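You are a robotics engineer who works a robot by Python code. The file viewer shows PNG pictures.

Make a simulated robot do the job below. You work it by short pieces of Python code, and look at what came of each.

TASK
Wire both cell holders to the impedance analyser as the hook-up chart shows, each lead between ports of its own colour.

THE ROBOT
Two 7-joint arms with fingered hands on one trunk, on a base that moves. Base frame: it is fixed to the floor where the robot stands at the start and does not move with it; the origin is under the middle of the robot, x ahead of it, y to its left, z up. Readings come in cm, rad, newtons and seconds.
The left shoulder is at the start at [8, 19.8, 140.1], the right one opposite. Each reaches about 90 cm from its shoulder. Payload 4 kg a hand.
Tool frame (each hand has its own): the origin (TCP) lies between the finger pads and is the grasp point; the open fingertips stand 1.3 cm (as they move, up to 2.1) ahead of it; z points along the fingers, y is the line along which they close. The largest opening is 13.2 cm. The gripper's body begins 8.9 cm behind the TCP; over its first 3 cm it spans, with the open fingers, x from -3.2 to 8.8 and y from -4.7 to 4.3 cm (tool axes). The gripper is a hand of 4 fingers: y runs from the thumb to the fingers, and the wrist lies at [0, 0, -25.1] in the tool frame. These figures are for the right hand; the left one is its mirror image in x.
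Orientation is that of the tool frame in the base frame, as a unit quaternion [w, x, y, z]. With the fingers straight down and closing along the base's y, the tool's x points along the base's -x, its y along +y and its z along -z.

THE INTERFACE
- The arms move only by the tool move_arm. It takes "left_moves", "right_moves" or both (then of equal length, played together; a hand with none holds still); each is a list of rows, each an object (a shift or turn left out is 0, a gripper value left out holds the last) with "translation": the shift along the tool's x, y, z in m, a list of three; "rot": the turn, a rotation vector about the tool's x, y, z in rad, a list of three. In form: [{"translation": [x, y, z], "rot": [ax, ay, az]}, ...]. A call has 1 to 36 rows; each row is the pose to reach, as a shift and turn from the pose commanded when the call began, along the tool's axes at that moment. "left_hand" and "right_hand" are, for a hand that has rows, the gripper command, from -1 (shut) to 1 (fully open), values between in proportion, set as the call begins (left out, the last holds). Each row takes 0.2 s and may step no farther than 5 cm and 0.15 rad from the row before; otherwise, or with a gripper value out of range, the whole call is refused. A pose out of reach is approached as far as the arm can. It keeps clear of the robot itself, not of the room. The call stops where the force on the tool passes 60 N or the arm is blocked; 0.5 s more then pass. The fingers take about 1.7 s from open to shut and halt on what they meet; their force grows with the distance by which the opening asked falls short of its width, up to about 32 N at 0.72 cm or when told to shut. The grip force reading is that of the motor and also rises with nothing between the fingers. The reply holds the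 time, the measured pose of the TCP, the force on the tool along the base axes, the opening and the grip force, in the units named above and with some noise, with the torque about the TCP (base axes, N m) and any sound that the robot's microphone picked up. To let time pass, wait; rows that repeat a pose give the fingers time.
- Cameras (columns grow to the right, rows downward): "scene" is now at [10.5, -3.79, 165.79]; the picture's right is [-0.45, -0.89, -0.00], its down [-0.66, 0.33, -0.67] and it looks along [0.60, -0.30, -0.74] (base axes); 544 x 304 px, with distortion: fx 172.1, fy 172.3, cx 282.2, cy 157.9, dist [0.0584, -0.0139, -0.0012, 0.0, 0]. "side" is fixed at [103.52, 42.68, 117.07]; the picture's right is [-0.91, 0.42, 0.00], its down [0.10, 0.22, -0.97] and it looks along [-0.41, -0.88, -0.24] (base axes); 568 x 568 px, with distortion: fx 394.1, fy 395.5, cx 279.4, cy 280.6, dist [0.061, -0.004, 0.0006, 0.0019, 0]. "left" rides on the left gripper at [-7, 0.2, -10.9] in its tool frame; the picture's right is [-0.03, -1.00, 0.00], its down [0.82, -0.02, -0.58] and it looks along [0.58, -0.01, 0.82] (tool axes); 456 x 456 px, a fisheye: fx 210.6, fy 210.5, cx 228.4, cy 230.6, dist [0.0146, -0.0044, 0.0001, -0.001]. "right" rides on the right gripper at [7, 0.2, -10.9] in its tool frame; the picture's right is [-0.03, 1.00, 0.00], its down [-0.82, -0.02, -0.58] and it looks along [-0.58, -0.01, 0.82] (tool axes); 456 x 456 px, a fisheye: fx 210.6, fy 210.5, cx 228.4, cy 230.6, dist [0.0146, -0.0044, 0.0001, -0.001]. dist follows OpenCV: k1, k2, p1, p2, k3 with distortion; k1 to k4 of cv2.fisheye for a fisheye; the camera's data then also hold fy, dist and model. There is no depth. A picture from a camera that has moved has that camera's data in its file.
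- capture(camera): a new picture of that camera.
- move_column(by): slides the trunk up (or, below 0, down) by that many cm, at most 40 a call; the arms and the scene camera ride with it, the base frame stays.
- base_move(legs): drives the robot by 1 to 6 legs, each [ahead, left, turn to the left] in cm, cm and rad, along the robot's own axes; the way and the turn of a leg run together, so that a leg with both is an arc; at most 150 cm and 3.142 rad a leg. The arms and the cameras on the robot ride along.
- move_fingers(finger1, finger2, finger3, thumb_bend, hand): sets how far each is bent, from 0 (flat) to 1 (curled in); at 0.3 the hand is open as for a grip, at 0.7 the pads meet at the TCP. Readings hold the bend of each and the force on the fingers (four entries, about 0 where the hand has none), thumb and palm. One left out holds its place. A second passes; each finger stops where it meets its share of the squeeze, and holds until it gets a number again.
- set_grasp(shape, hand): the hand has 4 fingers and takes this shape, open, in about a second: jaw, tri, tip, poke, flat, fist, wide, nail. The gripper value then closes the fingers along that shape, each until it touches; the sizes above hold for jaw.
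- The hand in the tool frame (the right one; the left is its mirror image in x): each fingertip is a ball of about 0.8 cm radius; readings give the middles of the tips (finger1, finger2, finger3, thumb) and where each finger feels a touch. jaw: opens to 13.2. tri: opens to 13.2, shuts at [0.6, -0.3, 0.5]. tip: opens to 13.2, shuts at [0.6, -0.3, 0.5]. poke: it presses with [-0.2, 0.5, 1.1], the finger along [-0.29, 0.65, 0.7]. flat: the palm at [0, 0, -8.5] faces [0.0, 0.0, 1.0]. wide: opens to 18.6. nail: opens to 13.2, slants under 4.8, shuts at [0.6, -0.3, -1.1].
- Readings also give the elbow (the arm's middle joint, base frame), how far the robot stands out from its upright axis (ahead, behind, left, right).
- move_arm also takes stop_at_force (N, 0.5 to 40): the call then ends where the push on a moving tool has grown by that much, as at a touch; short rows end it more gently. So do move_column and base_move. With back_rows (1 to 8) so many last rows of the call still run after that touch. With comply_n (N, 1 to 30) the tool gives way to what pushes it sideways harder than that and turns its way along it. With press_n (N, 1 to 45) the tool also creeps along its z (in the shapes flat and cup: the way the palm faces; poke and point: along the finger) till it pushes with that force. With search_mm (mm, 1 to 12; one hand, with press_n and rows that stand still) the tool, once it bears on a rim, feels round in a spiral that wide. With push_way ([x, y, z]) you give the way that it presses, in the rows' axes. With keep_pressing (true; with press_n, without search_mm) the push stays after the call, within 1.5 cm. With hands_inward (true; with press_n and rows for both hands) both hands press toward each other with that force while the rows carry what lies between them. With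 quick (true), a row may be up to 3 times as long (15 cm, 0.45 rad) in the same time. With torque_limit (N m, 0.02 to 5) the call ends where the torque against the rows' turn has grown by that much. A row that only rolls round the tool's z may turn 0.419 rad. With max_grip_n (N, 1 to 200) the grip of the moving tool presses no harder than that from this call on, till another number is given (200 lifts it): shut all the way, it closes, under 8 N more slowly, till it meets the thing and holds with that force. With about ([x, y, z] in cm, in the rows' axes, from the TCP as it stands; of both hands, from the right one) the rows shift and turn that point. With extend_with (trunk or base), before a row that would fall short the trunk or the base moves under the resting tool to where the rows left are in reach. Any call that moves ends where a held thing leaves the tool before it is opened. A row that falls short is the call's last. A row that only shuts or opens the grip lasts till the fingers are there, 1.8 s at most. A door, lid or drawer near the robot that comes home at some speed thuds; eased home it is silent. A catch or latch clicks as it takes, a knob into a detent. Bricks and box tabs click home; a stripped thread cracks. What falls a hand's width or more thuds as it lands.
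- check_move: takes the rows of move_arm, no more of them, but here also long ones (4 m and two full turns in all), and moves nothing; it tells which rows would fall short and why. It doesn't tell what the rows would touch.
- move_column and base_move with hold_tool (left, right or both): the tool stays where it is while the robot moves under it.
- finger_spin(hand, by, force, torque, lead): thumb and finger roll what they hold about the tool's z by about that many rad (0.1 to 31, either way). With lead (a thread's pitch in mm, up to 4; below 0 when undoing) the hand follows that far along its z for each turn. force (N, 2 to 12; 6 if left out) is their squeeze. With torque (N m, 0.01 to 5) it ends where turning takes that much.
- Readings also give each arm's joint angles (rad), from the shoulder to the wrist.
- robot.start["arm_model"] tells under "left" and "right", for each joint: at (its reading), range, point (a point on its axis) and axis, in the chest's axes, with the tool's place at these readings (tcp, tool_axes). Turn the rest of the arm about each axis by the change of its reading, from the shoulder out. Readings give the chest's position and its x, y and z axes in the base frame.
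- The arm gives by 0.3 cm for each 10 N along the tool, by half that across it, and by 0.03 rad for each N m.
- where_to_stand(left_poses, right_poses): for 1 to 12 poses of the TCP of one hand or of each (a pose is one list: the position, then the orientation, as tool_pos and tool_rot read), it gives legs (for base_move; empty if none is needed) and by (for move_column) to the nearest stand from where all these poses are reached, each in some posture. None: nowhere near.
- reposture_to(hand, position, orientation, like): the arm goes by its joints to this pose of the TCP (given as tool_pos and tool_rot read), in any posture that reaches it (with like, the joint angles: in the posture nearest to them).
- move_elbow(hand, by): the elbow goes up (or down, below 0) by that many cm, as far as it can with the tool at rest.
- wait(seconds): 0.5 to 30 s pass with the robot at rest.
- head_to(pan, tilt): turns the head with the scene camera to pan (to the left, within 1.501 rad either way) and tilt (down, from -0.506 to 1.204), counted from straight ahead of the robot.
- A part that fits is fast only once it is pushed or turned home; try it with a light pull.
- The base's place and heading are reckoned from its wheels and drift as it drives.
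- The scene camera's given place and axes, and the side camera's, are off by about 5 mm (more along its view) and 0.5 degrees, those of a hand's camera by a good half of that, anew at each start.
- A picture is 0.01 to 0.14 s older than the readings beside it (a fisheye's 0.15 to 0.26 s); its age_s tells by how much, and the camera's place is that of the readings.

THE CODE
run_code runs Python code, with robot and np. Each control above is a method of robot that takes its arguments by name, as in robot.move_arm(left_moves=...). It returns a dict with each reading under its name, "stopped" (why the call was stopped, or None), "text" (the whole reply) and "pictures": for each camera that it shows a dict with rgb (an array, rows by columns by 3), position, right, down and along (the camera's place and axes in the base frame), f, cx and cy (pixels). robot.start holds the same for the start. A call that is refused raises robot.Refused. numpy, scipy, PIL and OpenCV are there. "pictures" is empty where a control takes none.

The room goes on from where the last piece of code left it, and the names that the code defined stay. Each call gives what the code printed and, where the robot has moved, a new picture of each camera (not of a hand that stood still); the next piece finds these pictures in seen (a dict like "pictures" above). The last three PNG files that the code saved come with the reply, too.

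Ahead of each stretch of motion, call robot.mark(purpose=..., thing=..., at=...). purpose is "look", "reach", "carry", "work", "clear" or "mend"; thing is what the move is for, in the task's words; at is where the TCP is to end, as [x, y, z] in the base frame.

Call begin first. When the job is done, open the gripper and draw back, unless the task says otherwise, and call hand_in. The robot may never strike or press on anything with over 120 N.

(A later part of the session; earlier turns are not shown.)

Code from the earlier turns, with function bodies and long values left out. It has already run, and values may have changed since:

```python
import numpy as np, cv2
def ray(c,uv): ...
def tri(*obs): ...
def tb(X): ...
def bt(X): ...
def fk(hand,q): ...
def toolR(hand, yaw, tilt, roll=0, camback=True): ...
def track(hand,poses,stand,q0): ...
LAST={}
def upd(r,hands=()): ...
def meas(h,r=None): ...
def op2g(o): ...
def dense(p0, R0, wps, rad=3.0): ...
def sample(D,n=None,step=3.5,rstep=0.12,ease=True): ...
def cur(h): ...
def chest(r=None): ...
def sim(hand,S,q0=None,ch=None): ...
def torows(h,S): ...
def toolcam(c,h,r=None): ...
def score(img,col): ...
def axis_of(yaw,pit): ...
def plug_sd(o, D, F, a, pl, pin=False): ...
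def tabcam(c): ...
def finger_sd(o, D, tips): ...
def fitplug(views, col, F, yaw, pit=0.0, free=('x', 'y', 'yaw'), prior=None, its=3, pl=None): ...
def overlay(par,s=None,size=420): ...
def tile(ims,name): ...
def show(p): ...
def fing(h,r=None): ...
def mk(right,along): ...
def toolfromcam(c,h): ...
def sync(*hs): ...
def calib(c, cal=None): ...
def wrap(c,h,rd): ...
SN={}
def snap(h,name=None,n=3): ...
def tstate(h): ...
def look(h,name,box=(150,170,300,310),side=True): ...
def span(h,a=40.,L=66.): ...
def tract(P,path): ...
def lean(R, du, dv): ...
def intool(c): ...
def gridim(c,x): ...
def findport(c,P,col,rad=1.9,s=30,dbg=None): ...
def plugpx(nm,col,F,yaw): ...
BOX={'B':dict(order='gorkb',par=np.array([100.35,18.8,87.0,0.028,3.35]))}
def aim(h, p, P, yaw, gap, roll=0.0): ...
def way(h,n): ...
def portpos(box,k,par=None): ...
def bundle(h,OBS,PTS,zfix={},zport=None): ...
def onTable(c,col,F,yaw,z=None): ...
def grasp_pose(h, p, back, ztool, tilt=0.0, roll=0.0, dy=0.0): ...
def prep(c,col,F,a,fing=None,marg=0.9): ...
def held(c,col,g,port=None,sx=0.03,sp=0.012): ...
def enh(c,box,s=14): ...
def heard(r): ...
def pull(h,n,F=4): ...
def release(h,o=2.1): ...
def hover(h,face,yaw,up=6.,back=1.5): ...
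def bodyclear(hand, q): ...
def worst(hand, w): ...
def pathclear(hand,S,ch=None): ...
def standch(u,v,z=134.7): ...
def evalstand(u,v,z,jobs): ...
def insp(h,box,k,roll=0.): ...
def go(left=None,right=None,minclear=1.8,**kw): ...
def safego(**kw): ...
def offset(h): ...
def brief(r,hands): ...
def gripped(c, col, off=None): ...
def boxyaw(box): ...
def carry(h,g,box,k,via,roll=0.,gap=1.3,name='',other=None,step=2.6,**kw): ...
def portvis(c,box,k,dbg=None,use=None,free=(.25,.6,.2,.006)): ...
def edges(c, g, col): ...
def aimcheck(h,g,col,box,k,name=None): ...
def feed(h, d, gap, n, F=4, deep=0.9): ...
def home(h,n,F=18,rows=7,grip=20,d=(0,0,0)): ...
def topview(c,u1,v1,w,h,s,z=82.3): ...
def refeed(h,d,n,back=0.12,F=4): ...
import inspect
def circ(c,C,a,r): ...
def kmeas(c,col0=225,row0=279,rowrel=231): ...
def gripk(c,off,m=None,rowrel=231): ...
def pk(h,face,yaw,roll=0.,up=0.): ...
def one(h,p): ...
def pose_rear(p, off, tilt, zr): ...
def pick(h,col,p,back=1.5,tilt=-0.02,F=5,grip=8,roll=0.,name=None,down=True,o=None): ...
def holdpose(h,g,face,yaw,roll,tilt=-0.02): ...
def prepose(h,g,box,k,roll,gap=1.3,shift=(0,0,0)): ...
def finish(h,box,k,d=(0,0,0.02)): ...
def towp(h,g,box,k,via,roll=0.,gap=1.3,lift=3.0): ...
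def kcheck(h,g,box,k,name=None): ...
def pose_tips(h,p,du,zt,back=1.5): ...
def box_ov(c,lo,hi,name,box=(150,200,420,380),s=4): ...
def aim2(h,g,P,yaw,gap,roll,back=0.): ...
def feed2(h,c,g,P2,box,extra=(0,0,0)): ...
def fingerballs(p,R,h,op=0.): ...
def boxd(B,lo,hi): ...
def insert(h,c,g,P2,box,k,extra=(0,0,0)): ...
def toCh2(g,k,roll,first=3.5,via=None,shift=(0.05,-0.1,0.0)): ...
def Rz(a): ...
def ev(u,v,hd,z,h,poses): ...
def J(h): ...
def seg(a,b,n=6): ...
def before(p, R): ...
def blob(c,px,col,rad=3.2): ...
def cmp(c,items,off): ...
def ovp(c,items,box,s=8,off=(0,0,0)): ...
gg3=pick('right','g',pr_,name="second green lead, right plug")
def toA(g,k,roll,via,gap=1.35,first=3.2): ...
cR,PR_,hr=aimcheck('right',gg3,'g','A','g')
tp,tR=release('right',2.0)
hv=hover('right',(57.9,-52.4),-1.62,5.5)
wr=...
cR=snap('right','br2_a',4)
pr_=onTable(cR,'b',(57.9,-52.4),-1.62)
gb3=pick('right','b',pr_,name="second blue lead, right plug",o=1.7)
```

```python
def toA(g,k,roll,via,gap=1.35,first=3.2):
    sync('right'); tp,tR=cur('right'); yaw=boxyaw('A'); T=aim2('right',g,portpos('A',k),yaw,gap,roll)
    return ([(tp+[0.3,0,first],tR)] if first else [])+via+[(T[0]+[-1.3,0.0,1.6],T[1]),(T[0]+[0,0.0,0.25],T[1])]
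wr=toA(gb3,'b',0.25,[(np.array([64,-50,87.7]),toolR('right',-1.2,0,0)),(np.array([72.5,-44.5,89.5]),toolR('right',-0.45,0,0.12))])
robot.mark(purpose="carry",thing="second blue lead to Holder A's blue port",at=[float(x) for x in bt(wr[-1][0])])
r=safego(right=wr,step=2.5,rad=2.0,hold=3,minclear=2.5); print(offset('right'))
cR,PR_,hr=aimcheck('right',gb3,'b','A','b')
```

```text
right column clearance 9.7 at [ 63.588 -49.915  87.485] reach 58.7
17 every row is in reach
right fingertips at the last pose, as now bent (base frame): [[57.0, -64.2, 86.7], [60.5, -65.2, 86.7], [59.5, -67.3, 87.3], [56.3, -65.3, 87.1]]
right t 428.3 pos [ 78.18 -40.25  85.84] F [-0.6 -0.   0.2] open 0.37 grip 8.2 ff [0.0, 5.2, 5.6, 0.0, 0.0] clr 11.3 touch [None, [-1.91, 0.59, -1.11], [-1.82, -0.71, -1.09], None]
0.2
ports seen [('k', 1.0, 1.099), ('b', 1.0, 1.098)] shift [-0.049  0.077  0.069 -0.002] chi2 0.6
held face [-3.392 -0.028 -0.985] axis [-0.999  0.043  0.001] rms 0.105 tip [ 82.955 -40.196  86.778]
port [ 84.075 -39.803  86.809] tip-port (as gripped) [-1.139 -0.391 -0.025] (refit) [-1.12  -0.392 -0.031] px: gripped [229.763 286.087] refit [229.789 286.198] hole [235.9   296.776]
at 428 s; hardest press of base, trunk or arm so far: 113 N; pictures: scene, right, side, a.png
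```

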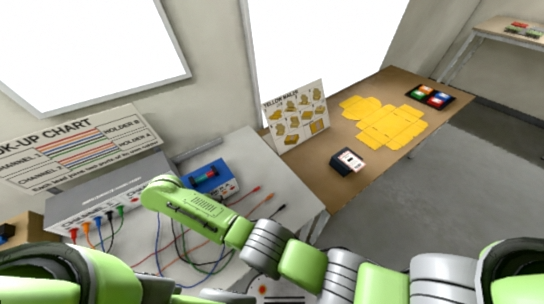

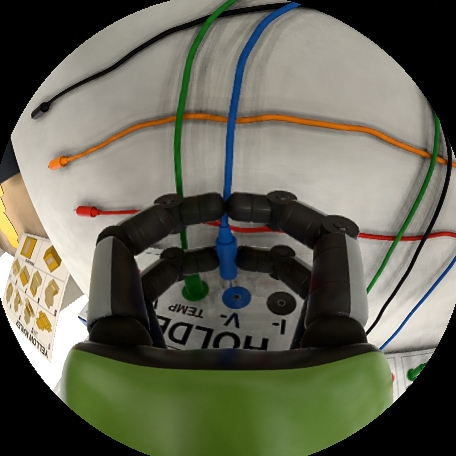

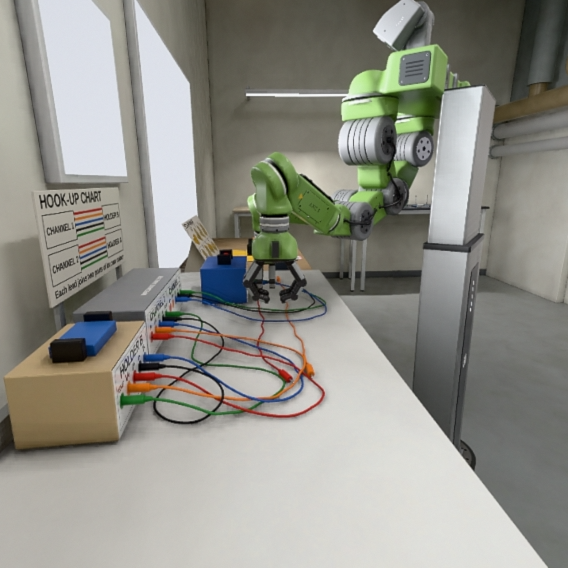

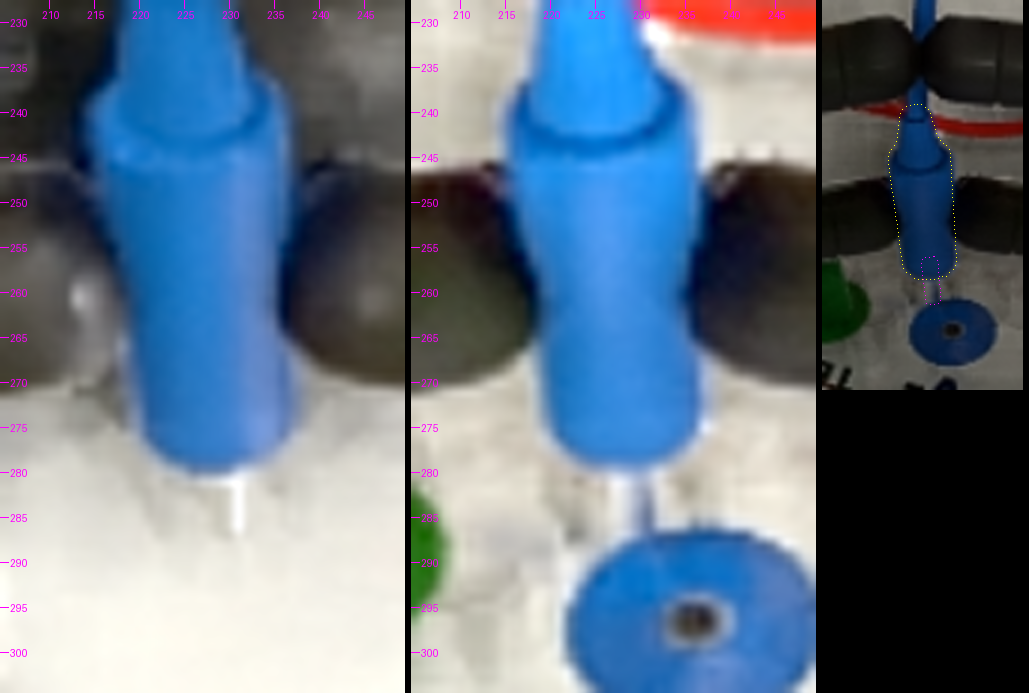

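```python
ok=insert('right',cR,gb3,PR_,'A','b',(0,-0.1,0.0))
```

```text
d [0.002 0.335 0.17 ] gap 0.9874899026316856
right t 430.9 pos [ 79.69 -39.55  85.92] F [-0.5 -1.8 -0.5] open 0.36 grip 7.7 ff [0.0, 5.0, 6.4, 0.0, 0.0] clr 12.0 touch [None, [-1.92, 0.48, -1.09], [-1.8, -0.83, -1.06], None]
STOPPED stopped in row 6 (right hand): the force on the tool changed by as much as was asked; the 
went [1.569 0.531 0.1  ] past the expected touch 0.58
past 0.58 tip px [229.763 286.087] hole px [227.663 281.001]
right t 432.7 pos [ 80.69 -39.56  85.91] F [-10.8  -2.6   0.1] open 0.17 grip 19.8 ff [0.0, 14.4, 19.0, 0.1, 0.0] clr 12.5 touch [None, [-1.9, 0.49, -1.1], [-1.8, -0.78, -1.02], None]
  > heard: snap
pressed in 0.95 [ 0.955  0.114 -0.008] ['heard: snap']
right t 433.8 pos [ 80.6  -39.66  86.08] F [ 6.1 -0.6 -1.8] open 0.15 grip 20.2 ff [0.0, 15.3, 16.9, 0.0, 0.1] clr 12.2 touch [None, [-1.86, 0.51, -1.1], [-1.87, -0.8, -1.08], None]
pull moved -0.14 []
OK
at 434 s; hardest press of base, trunk or arm so far: 113 N; pictures: scene, right, side, b.png, c.png
```

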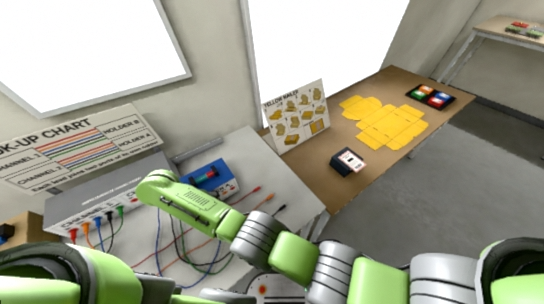

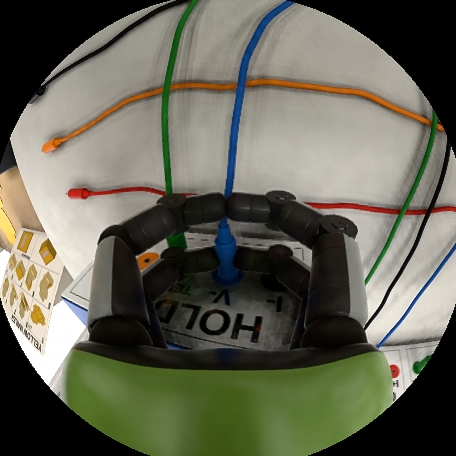

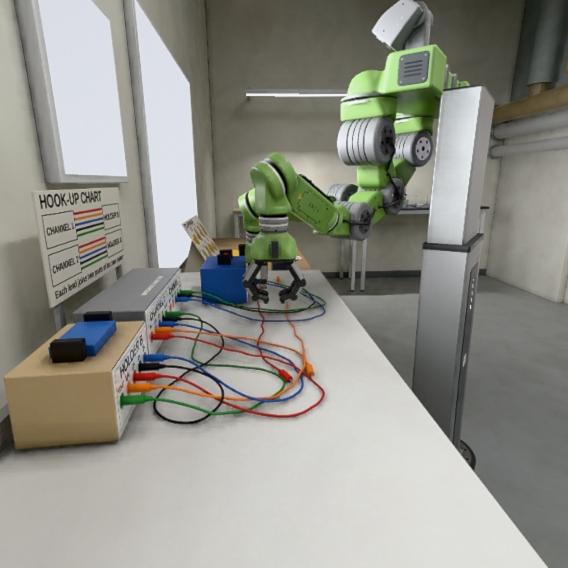

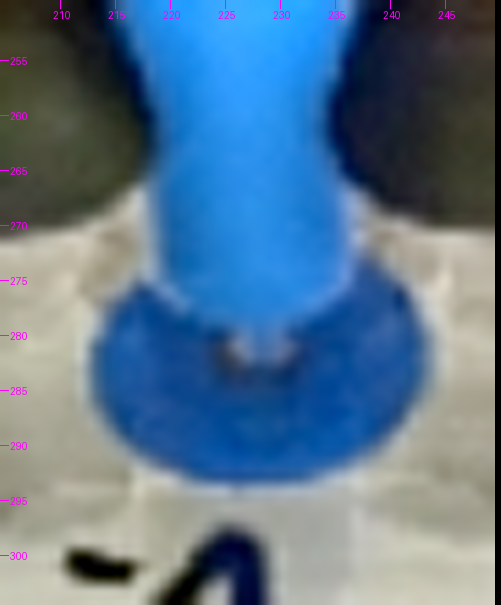

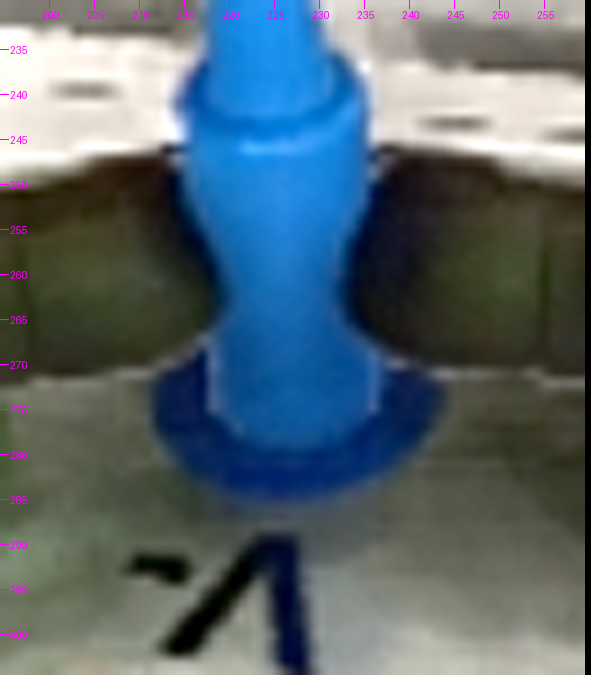

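```python
robot.mark(purpose="clear",thing="blue plug in Holder A",at=[float(x) for x in bt(cur('right')[0]+[0,0.8,3])])
tp,tR=release('right',2.0)
hv=hover('right',(66.1,-64.2),-1.55,5.5)
wr=[(tp-tR[:,2]*3.3+[-0.5,0,0],tR),(np.array([74,-46,90.]),toolR('right',-0.5,0,0.1)),(np.array([68,-56,88.5]),toolR('right',-1.3,0,0)),hv]
robot.mark(purpose="reach",thing="second black lead, right plug",at=[float(x) for x in bt(hv[0])])
r=safego(right=wr,step=3.0,rad=2.0,hold=3,minclear=2.5)
cR=snap('right','kr2_a',4); pr_=onTable(cR,'k',(66.1,-64.2),-1.55)
cs=snap('scene','sc_f',5)
tile(overlay(pr_),'a.png'); tile([topview(cs,105,-5,70,52,14)],'b.png')
```

```text
right column clearance 7.2 at [ 66.031 -60.882  87.211] reach 60.7
15 every row is in reach
right fingertips at the last pose, as now bent (base frame): [[41.7, -79.7, 88.2], [40.4, -83.1, 88.1], [37.0, -81.8, 88.1], [38.3, -78.3, 88.1]]
right t 439.2 pos [ 66.02 -60.74  87.08] F [-0.3  0.3  0. ] open 2.06 grip 0.2 ff [0.0, 0.1, 0.1, 0.1, 0.1] clr 7.3 touch None
plug face [ 65.939 -64.227  82.625] yaw -1.54 rms 0.143
at 439 s; hardest press of base, trunk or arm so far: 113 N; pictures: scene, right, side, a.png, b.png
```

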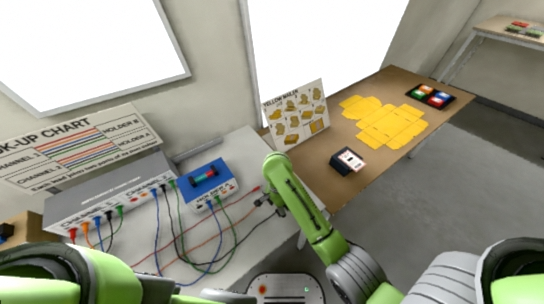

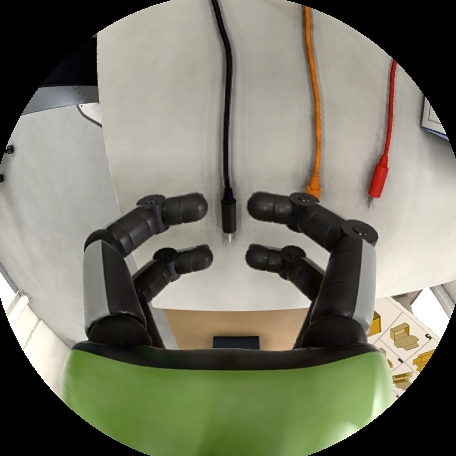

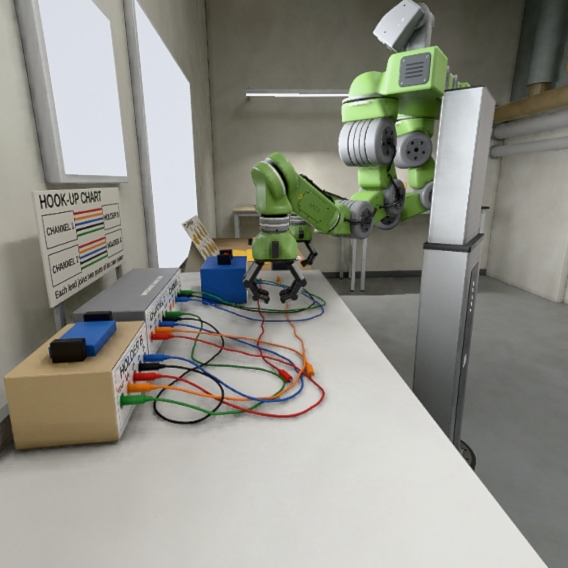

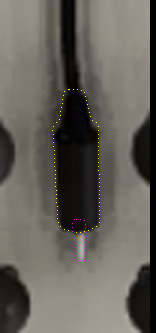

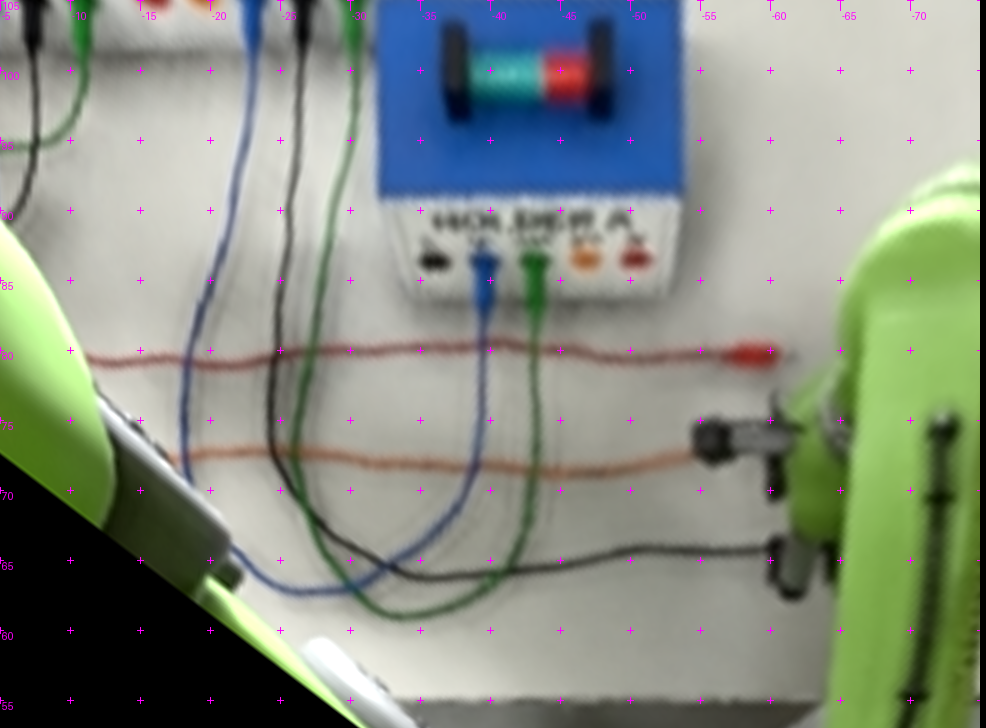

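```python
gk3=pick('right','k',pr_,name="second black lead, right plug")
c=gk3['c']; L=c['rgb'].astype(float).mean(2); print(np.round(L[229:233,214:240].mean(0),1))
```

```text
right t 441.8 pos [ 65.75 -60.98  81.65] F [ 0.3 -0.5  4. ] open 2.07 grip 0.1 ff [0.3, 1.5, 3.0, 0.0, 0.6] clr 7.3 touch [None, [-2.15, 1.54, -0.31], [-1.97, -1.63, -0.29], [1.62, -1.77, -0.24]]
right t 443.6 pos [ 65.78 -60.95  81.63] F [-0.1  0.2  4.4] open 0.32 grip 7.8 ff [1.5, 6.4, 6.8, 0.0, 1.9] clr 7.3 touch [[1.82, 0.64, -0.28], [-1.82, 0.58, -1.15], [-1.77, -0.69, -1.12], [1.7, -0.56, -0.26]]
offset -0.04 tips [[1.76, 0.64, -1.12], [-1.8, 1.12, -1.07], [-1.87, -1.16, -1.16], [1.92, -0.75, -1.03]] tool [ 65.857 -60.868  81.65 ]
(np.float64(279.27007522331957), np.float64(272.27007522331957), np.float64(228.66989965175225), np.float64(18.070596721749155), np.float64(226.73926073926074), np.float64(11.957192807192826))
gripped face [-3.218 -0.013 -1.044] axis [-1.     0.008 -0.02 ]
[18.  18.6 18.8 18.9 19.2 19.4 14.5  7.1  1.2  2.8  3.6  4.4  4.3  5.7  5.4  5.7  5.5  2.3  4.5 19.1 28.8 28.2 27.  25.9 24.9 25.3]
at 444 s; hardest press of base, trunk or arm so far: 113 N; pictures: scene, right, side, a.png
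```

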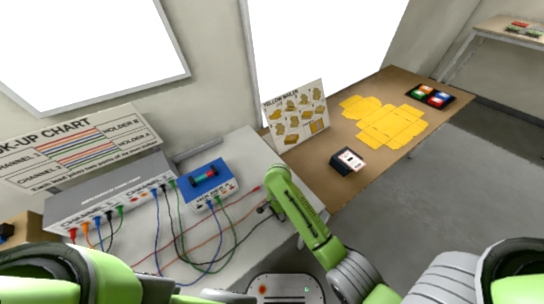

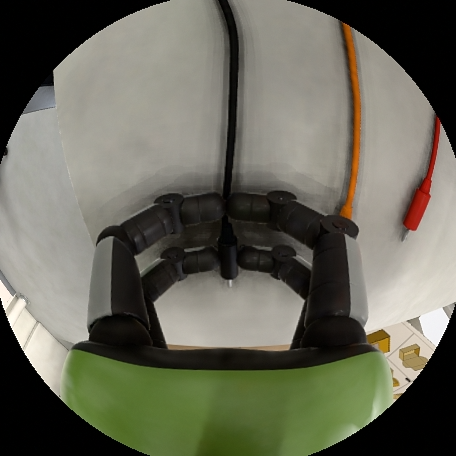

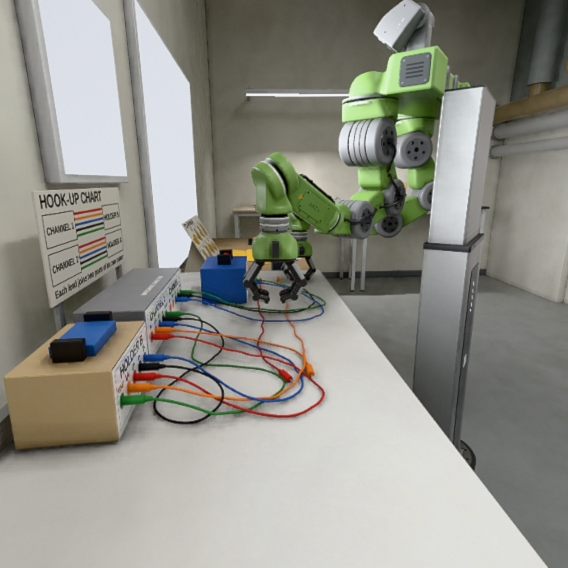

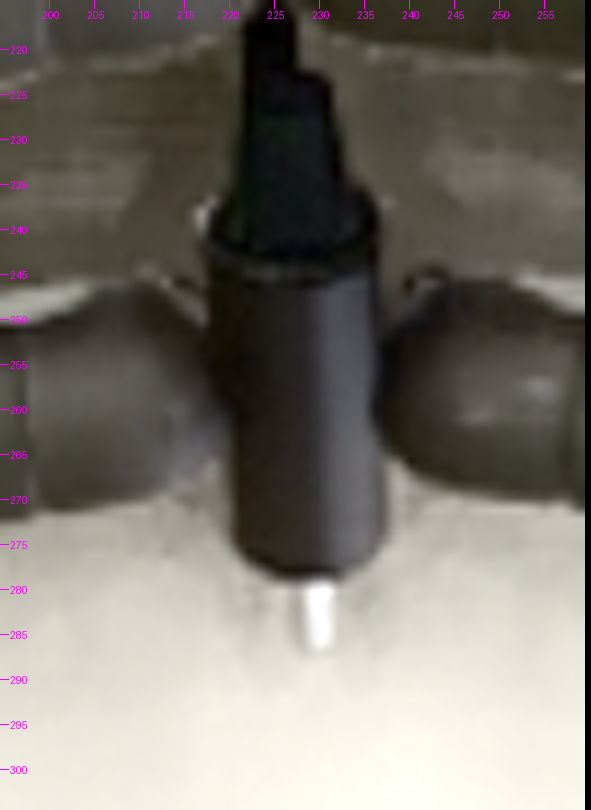

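```python
gk3=gripk(c,0.09,kmeas(c,227))
wr=toA(gk3,'k',0.24,[(np.array([69,-55,88.5]),toolR('right',-1.1,0,0)),(np.array([73,-44,90.5]),toolR('right',-0.4,0,0.12))])
robot.mark(purpose="carry",thing="second black lead to Holder A's black port",at=[float(x) for x in bt(wr[-1][0])])
r=safego(right=wr,step=2.5,rad=2.0,hold=3,minclear=2.5); print(offset('right'))
cR,PR_=kcheck('right',gk3,'A','k')
```

```text
gripped face [-3.296 -0.015 -0.974] axis [-1.     0.008 -0.02 ]
right column clearance 7.3 at [ 65.857 -60.868  81.65 ] reach 60.1
17 every row is in reach
right fingertips at the last pose, as now bent (base frame): [[58.0, -61.0, 86.9], [61.6, -61.8, 86.7], [60.7, -63.9, 87.3], [57.4, -62.2, 87.2]]
right t 447.7 pos [ 78.09 -36.44  86.16] F [-0.3  0.2 -0.1] open 0.24 grip 8.2 ff [0.0, 6.4, 6.5, 0.0, 0.0] clr 11.5 touch [None, [-1.8, 0.62, -1.06], [-1.79, -0.71, -1.11], None]
0.02
ports seen [('k', 0.94, 1.09)] shift [ 0.032  0.133  0.022 -0.   ] chi2 0.1
port [ 84.167 -36.348  86.762] tip-port [-1.263  0.094  0.145] px tip [229.301 285.567] hole [229.092 294.706] nominal [ 84.134 -36.48   86.74 ]
at 448 s; hardest press of base, trunk or arm so far: 113 N; pictures: scene, right, side, a.png
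```

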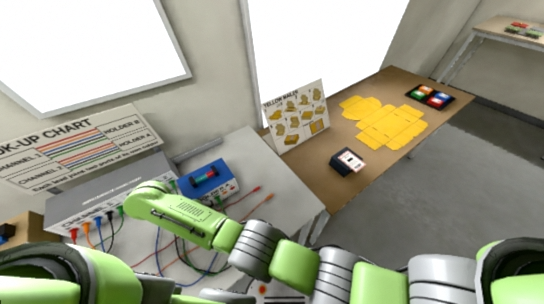

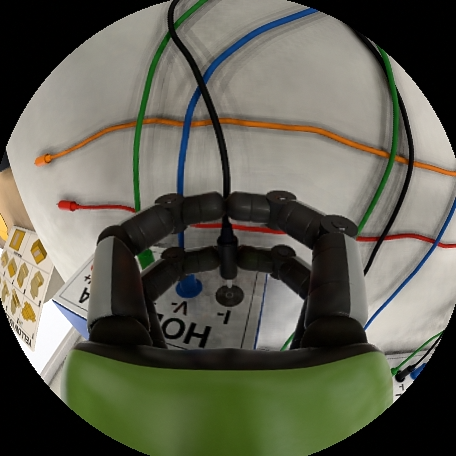

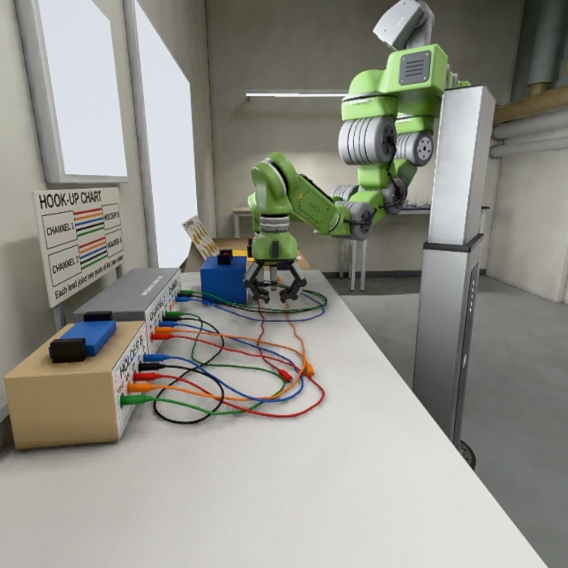

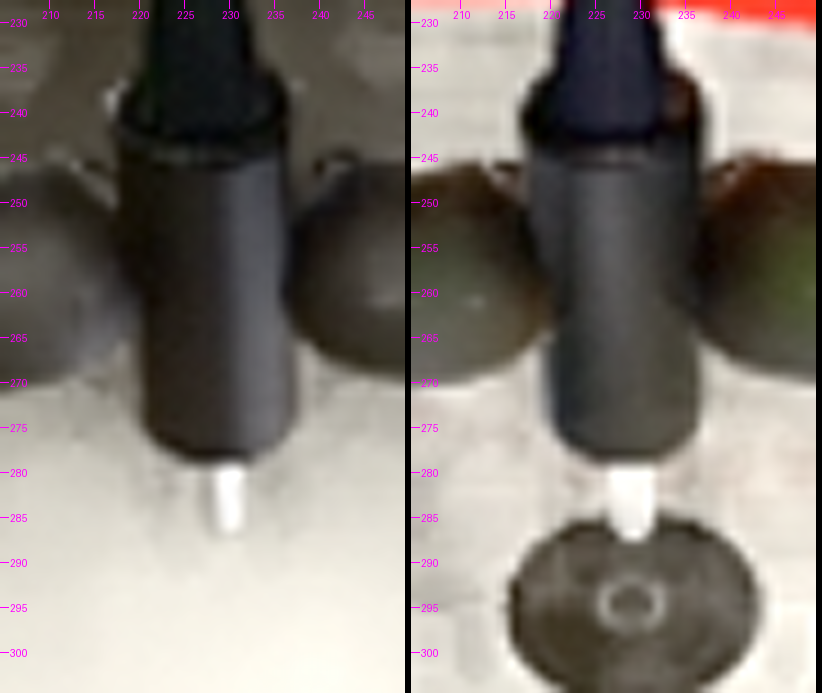

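```python
ok=insert('right',cR,gk3,PR_,'A','k',(0,-0.08,0.0))
```

```text
d [-0.    -0.132  0.   ] gap 1.1134895616433107
right t 450.2 pos [ 79.82 -36.65  85.95] F [ 1.9  0.7 -0.2] open 0.24 grip 7.7 ff [0.1, 8.2, 6.3, 0.0, 0.0] clr 12.2 touch [None, [-1.97, 0.73, -1.15], [-1.88, -0.65, -1.09], None]
STOPPED stopped in row 6 (right hand): the force on the tool changed by as much as was asked; the 
went [ 1.598 -0.379 -0.093] past the expected touch 0.49
past 0.49 tip px [229.301 285.567] hole px [232.981 282.61 ]
right t 452.3 pos [ 80.77 -36.59  85.81] F [-12.6   2.1   3.4] open 0.15 grip 19.6 ff [0.0, 16.7, 19.5, 0.0, 0.0] clr 12.8 touch [None, [-1.9, 0.51, -1.18], [-1.78, -0.63, -1.11], None]
  > heard: snap
pressed in 0.98 [0.983 0.239 0.053] ['heard: snap']
right t 453.8 pos [ 80.74 -36.56  86.05] F [ 5.6  4.2 -2.7] open 0.11 grip 20.0 ff [0.0, 18.9, 16.0, 0.0, 0.1] clr 12.6 touch [None, [-1.81, 0.69, -1.11], [-1.9, -0.63, -1.11], None]
pull moved -0.21 []
OK
at 454 s; hardest press of base, trunk or arm so far: 113 N; pictures: scene, right, side, b.png, c.png
```

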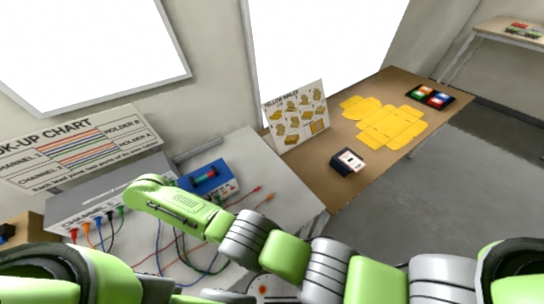

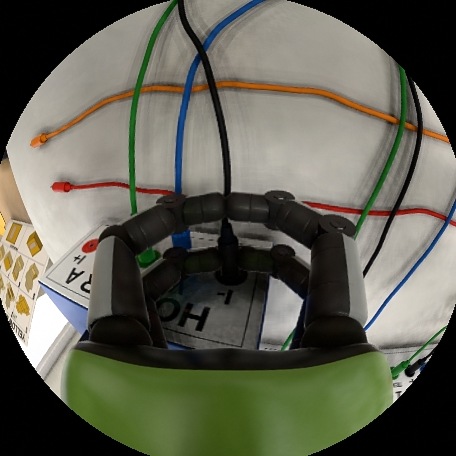

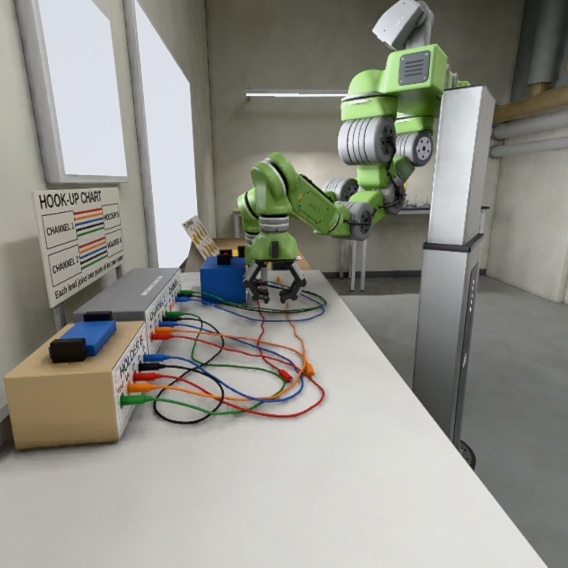

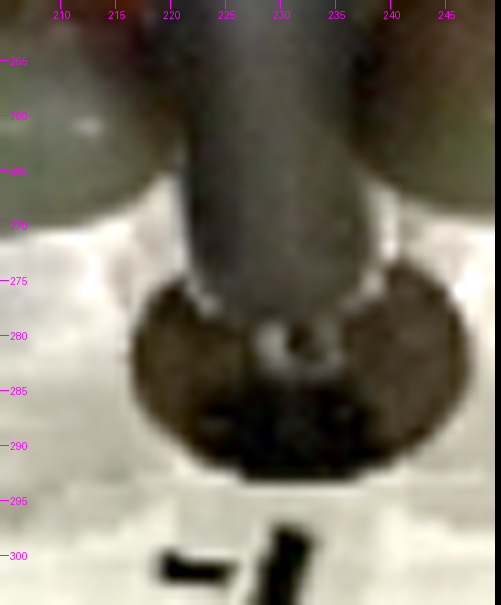

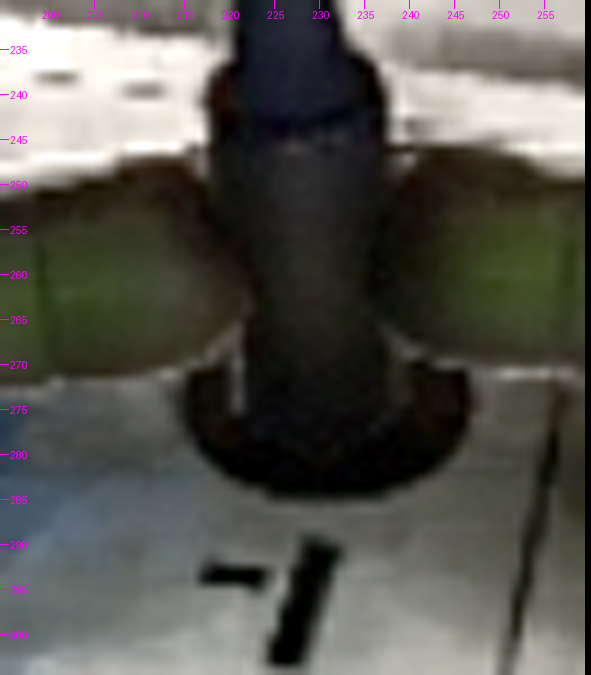

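```python
robot.mark(purpose="clear",thing="black plug in Holder A",at=[float(x) for x in bt(cur('right')[0]+[0,0.8,3])])
po=onTable(SN['gr2_a'],'o',(73.4,-62.8),-1.5)
tp,tR=release('right',2.0)
hv=hover('right',po['F'][:2],po['yaw'],5.5)
wr=[(tp-tR[:,2]*3.3+[-0.5,0,0],tR),(np.array([76,-44,90.5]),toolR('right',-0.5,0,0.1)),(np.array([73.5,-54,89]),toolR('right',-1.25,0,0)),hv]
robot.mark(purpose="reach",thing="second orange lead, right plug",at=[float(x) for x in bt(hv[0])])
r=safego(right=wr,step=3.0,rad=2.0,hold=3,minclear=2.5)
cR=snap('right','or_a',4); pr_=onTable(cR,'o',po['F'][:2],po['yaw'])
cs=snap('scene','sc_g',5); cL=snap('left','l_c',4)
tile(overlay(pr_)+[enh(cR,(300,230,456,400),4)],'a.png'); tile([enh(SN['sc_e'],(240,60,380,200),6)],'b.png'); tile([topview(cL,92,20,48,30,20,82.5)],'c.png')
```

```text
plug face [ 73.239 -62.726  82.625] yaw -1.529 rms 0.107
right column clearance 7.6 at [ 73.101 -59.41   87.211] reach 62.0
15 every row is in reach
right fingertips at the last pose, as now bent (base frame): [[48.8, -81.0, 88.2], [47.7, -84.4, 88.1], [44.2, -83.2, 88.1], [45.4, -79.7, 88.2]]
right t 459.0 pos [ 72.93 -59.48  86.88] F [ 0.2  0.8 -0.3] open 2.09 grip 0.1 ff [0.0, 0.0, 0.1, 0.0, 0.0] clr 7.6 touch None
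plug face [ 73.239 -62.866  82.625] yaw -1.533 rms 0.065
at 459 s; hardest press of base, trunk or arm so far: 113 N; pictures: scene, right, side, a.png, b.png, c.png
```

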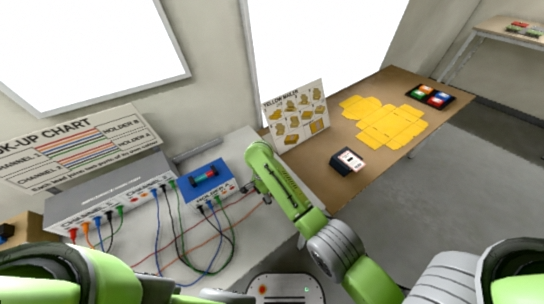

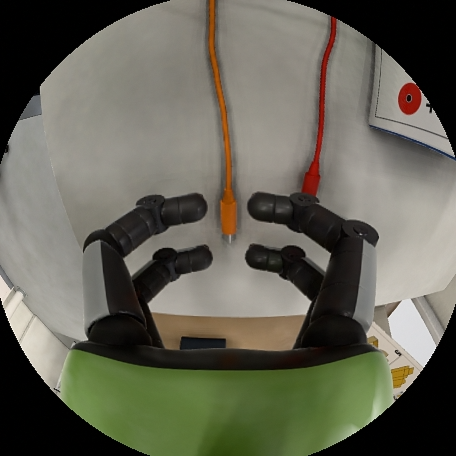

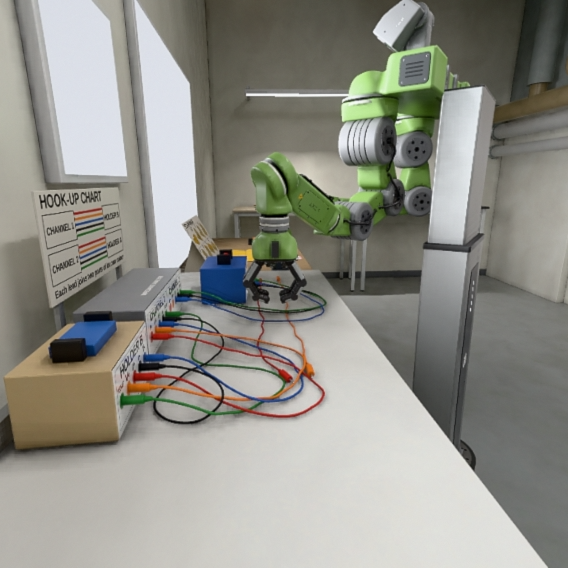

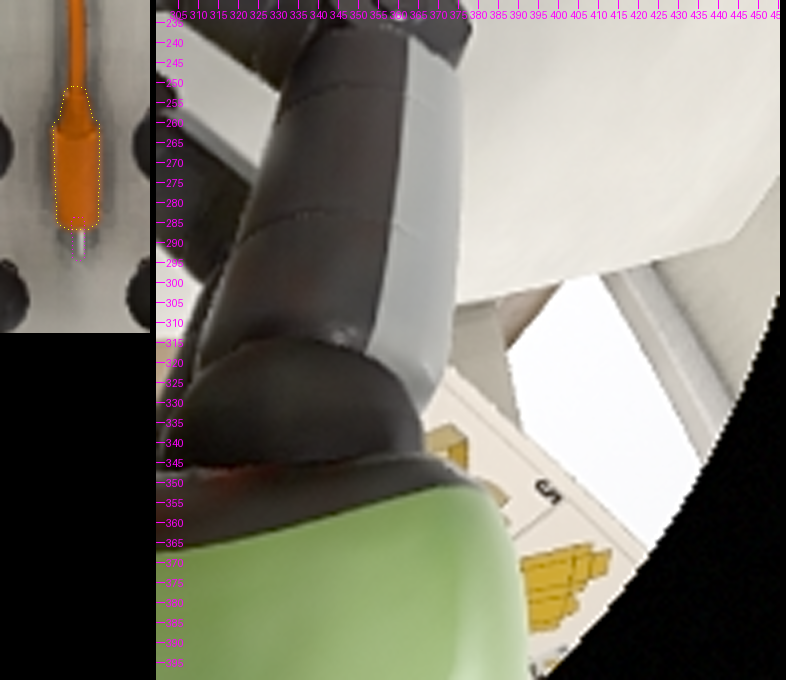

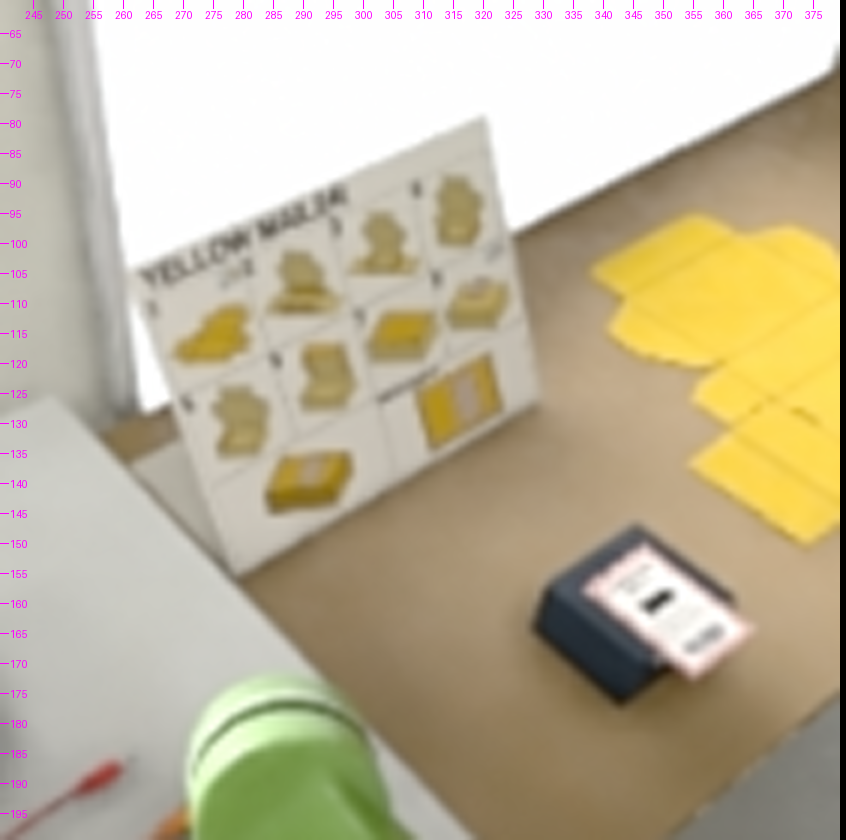

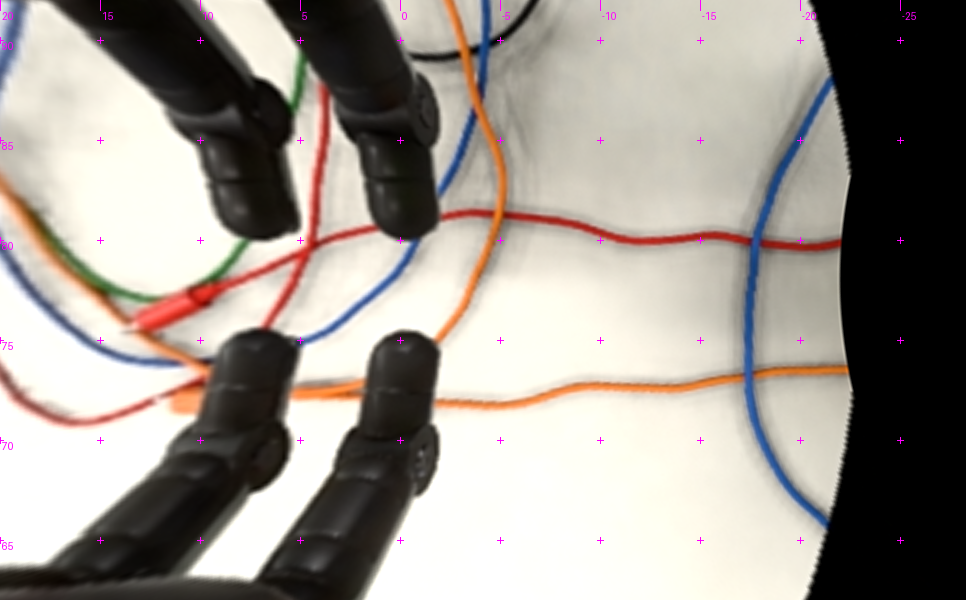

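```python
c0=tabcam(dict(robot.start['pictures']['scene']))
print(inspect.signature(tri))
def tri2(cs_,pxs):
    A=np.zeros((3,3)); b=np.zeros(3)
    for c,p in zip(cs_,pxs):
        D=np.ravel(ray(c,np.array([p],float)))[:3]; D/=np.linalg.norm(D); M=np.eye(3)-np.outer(D,D); A+=M; b+=M@c['position']
    return np.linalg.solve(A,b)
print('sign foot',tri2([c0,SN['sc_e']],[(383.5,147.5),(279,155)]),'sign top',tri2([c0,SN['sc_e']],[(387,104),(261.5,104)]))
go3=pick('right','o',pr_,name="second orange lead, right plug")
```

```text
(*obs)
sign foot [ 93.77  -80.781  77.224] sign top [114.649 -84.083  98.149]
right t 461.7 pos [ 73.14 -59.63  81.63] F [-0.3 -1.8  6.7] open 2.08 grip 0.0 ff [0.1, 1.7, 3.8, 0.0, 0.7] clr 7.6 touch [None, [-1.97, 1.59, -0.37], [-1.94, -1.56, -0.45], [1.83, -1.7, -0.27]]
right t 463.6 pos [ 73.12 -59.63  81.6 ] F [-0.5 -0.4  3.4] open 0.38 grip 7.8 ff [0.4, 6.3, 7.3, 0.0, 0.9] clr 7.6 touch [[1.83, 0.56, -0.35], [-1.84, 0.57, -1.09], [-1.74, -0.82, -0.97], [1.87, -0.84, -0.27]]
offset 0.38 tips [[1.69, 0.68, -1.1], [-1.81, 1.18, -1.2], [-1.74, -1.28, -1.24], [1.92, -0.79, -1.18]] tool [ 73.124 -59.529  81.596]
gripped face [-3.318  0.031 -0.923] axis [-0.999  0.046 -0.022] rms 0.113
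at 464 s; hardest press of base, trunk or arm so far: 113 N; pictures: scene, right, side, a.png
```

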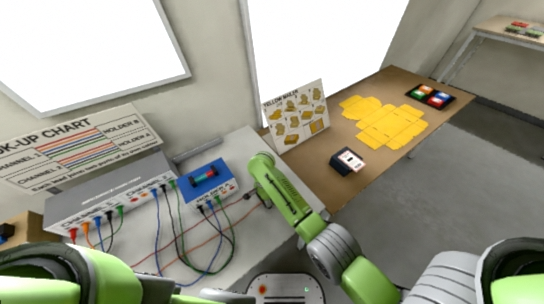

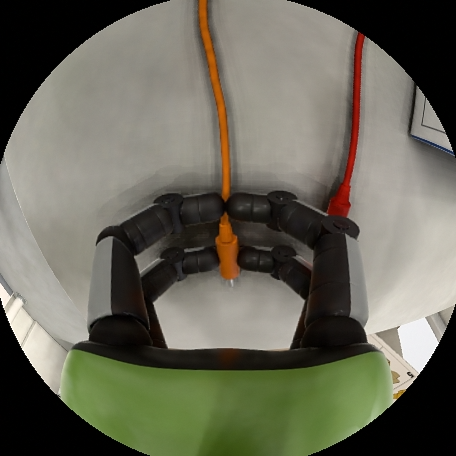

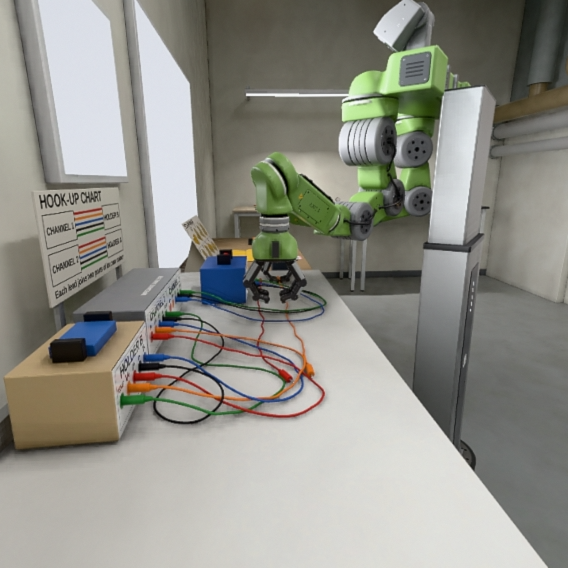

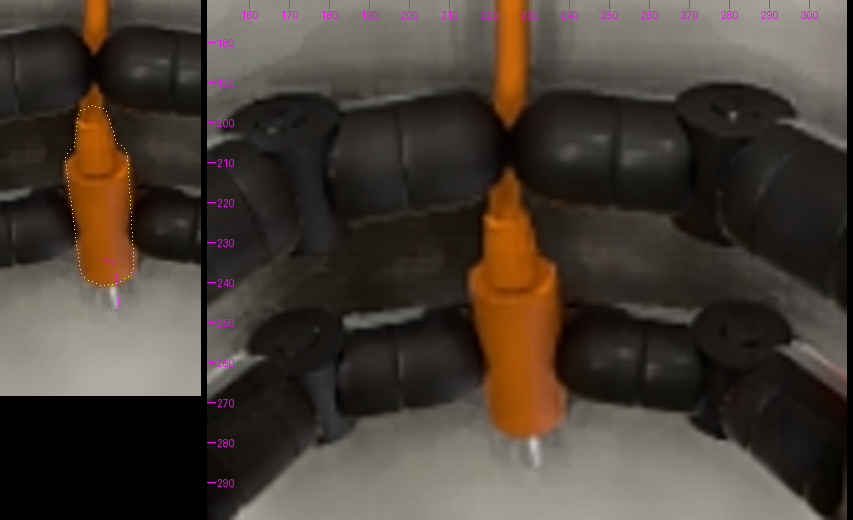

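```python
sync('left','right'); tp,tR=cur('right')
wr=[(tp+[0,-0.8,1.8],tR),(tp+[-0.3,-18.3,2.3],tR)]
hv=hover('left',(72.2,-6),1.57,5.5)
robot.mark(purpose="carry",thing="second orange lead, drawn right to free its other plug",at=[float(x) for x in bt(wr[-1][0])])
r=safego(right=wr,left=[hv],step=1.7,rad=1.0,hold=3,minclear=2.5); print(offset('right'),tb(LAST['left_elbow']))
cL=snap('left','ol_a',4)
tile([topview(cL,86,12,32,24,28,82.5)],'b.png')
```

```text
left column clearance 6.2 at [72.197 -9.319 87.211] reach 36.9
right column clearance 6.5 at [ 73.019 -66.439  83.57 ] reach 50.5
13 every row is in reach
left fingertips at the last pose, as now bent (base frame): [[65.0, -37.2, 88.3], [66.3, -33.9, 88.3], [62.9, -32.6, 88.3], [61.6, -36.0, 88.2]]
right fingertips at the last pose, as now bent (base frame): [[40.7, -97.5, 84.9], [40.1, -101.1, 85.0], [37.7, -100.3, 84.9], [39.5, -97.0, 84.9]]
left t 466.9 pos [72.23 -9.21 87.27] F [-0.6 -0.2  0.6] open 2.12 grip 0.0 ff [0.0, 0.0, 0.0, 0.0, 0.0] clr 6.7 touch None
right t 466.9 pos [ 72.58 -77.89  83.86] F [ 0.4  0.4 -0.2] open 0.39 grip 8.8 ff [0.0, 5.7, 5.9, 0.0, 0.1] clr 8.5 touch [None, [-1.87, 0.53, -1.09], [-1.8, -0.73, -1.13], None]
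0.2 [ 51.605 -29.229 102.7  ]
at 467 s; hardest press of base, trunk or arm so far: 113 N; pictures: scene, right, left, side, b.png
```

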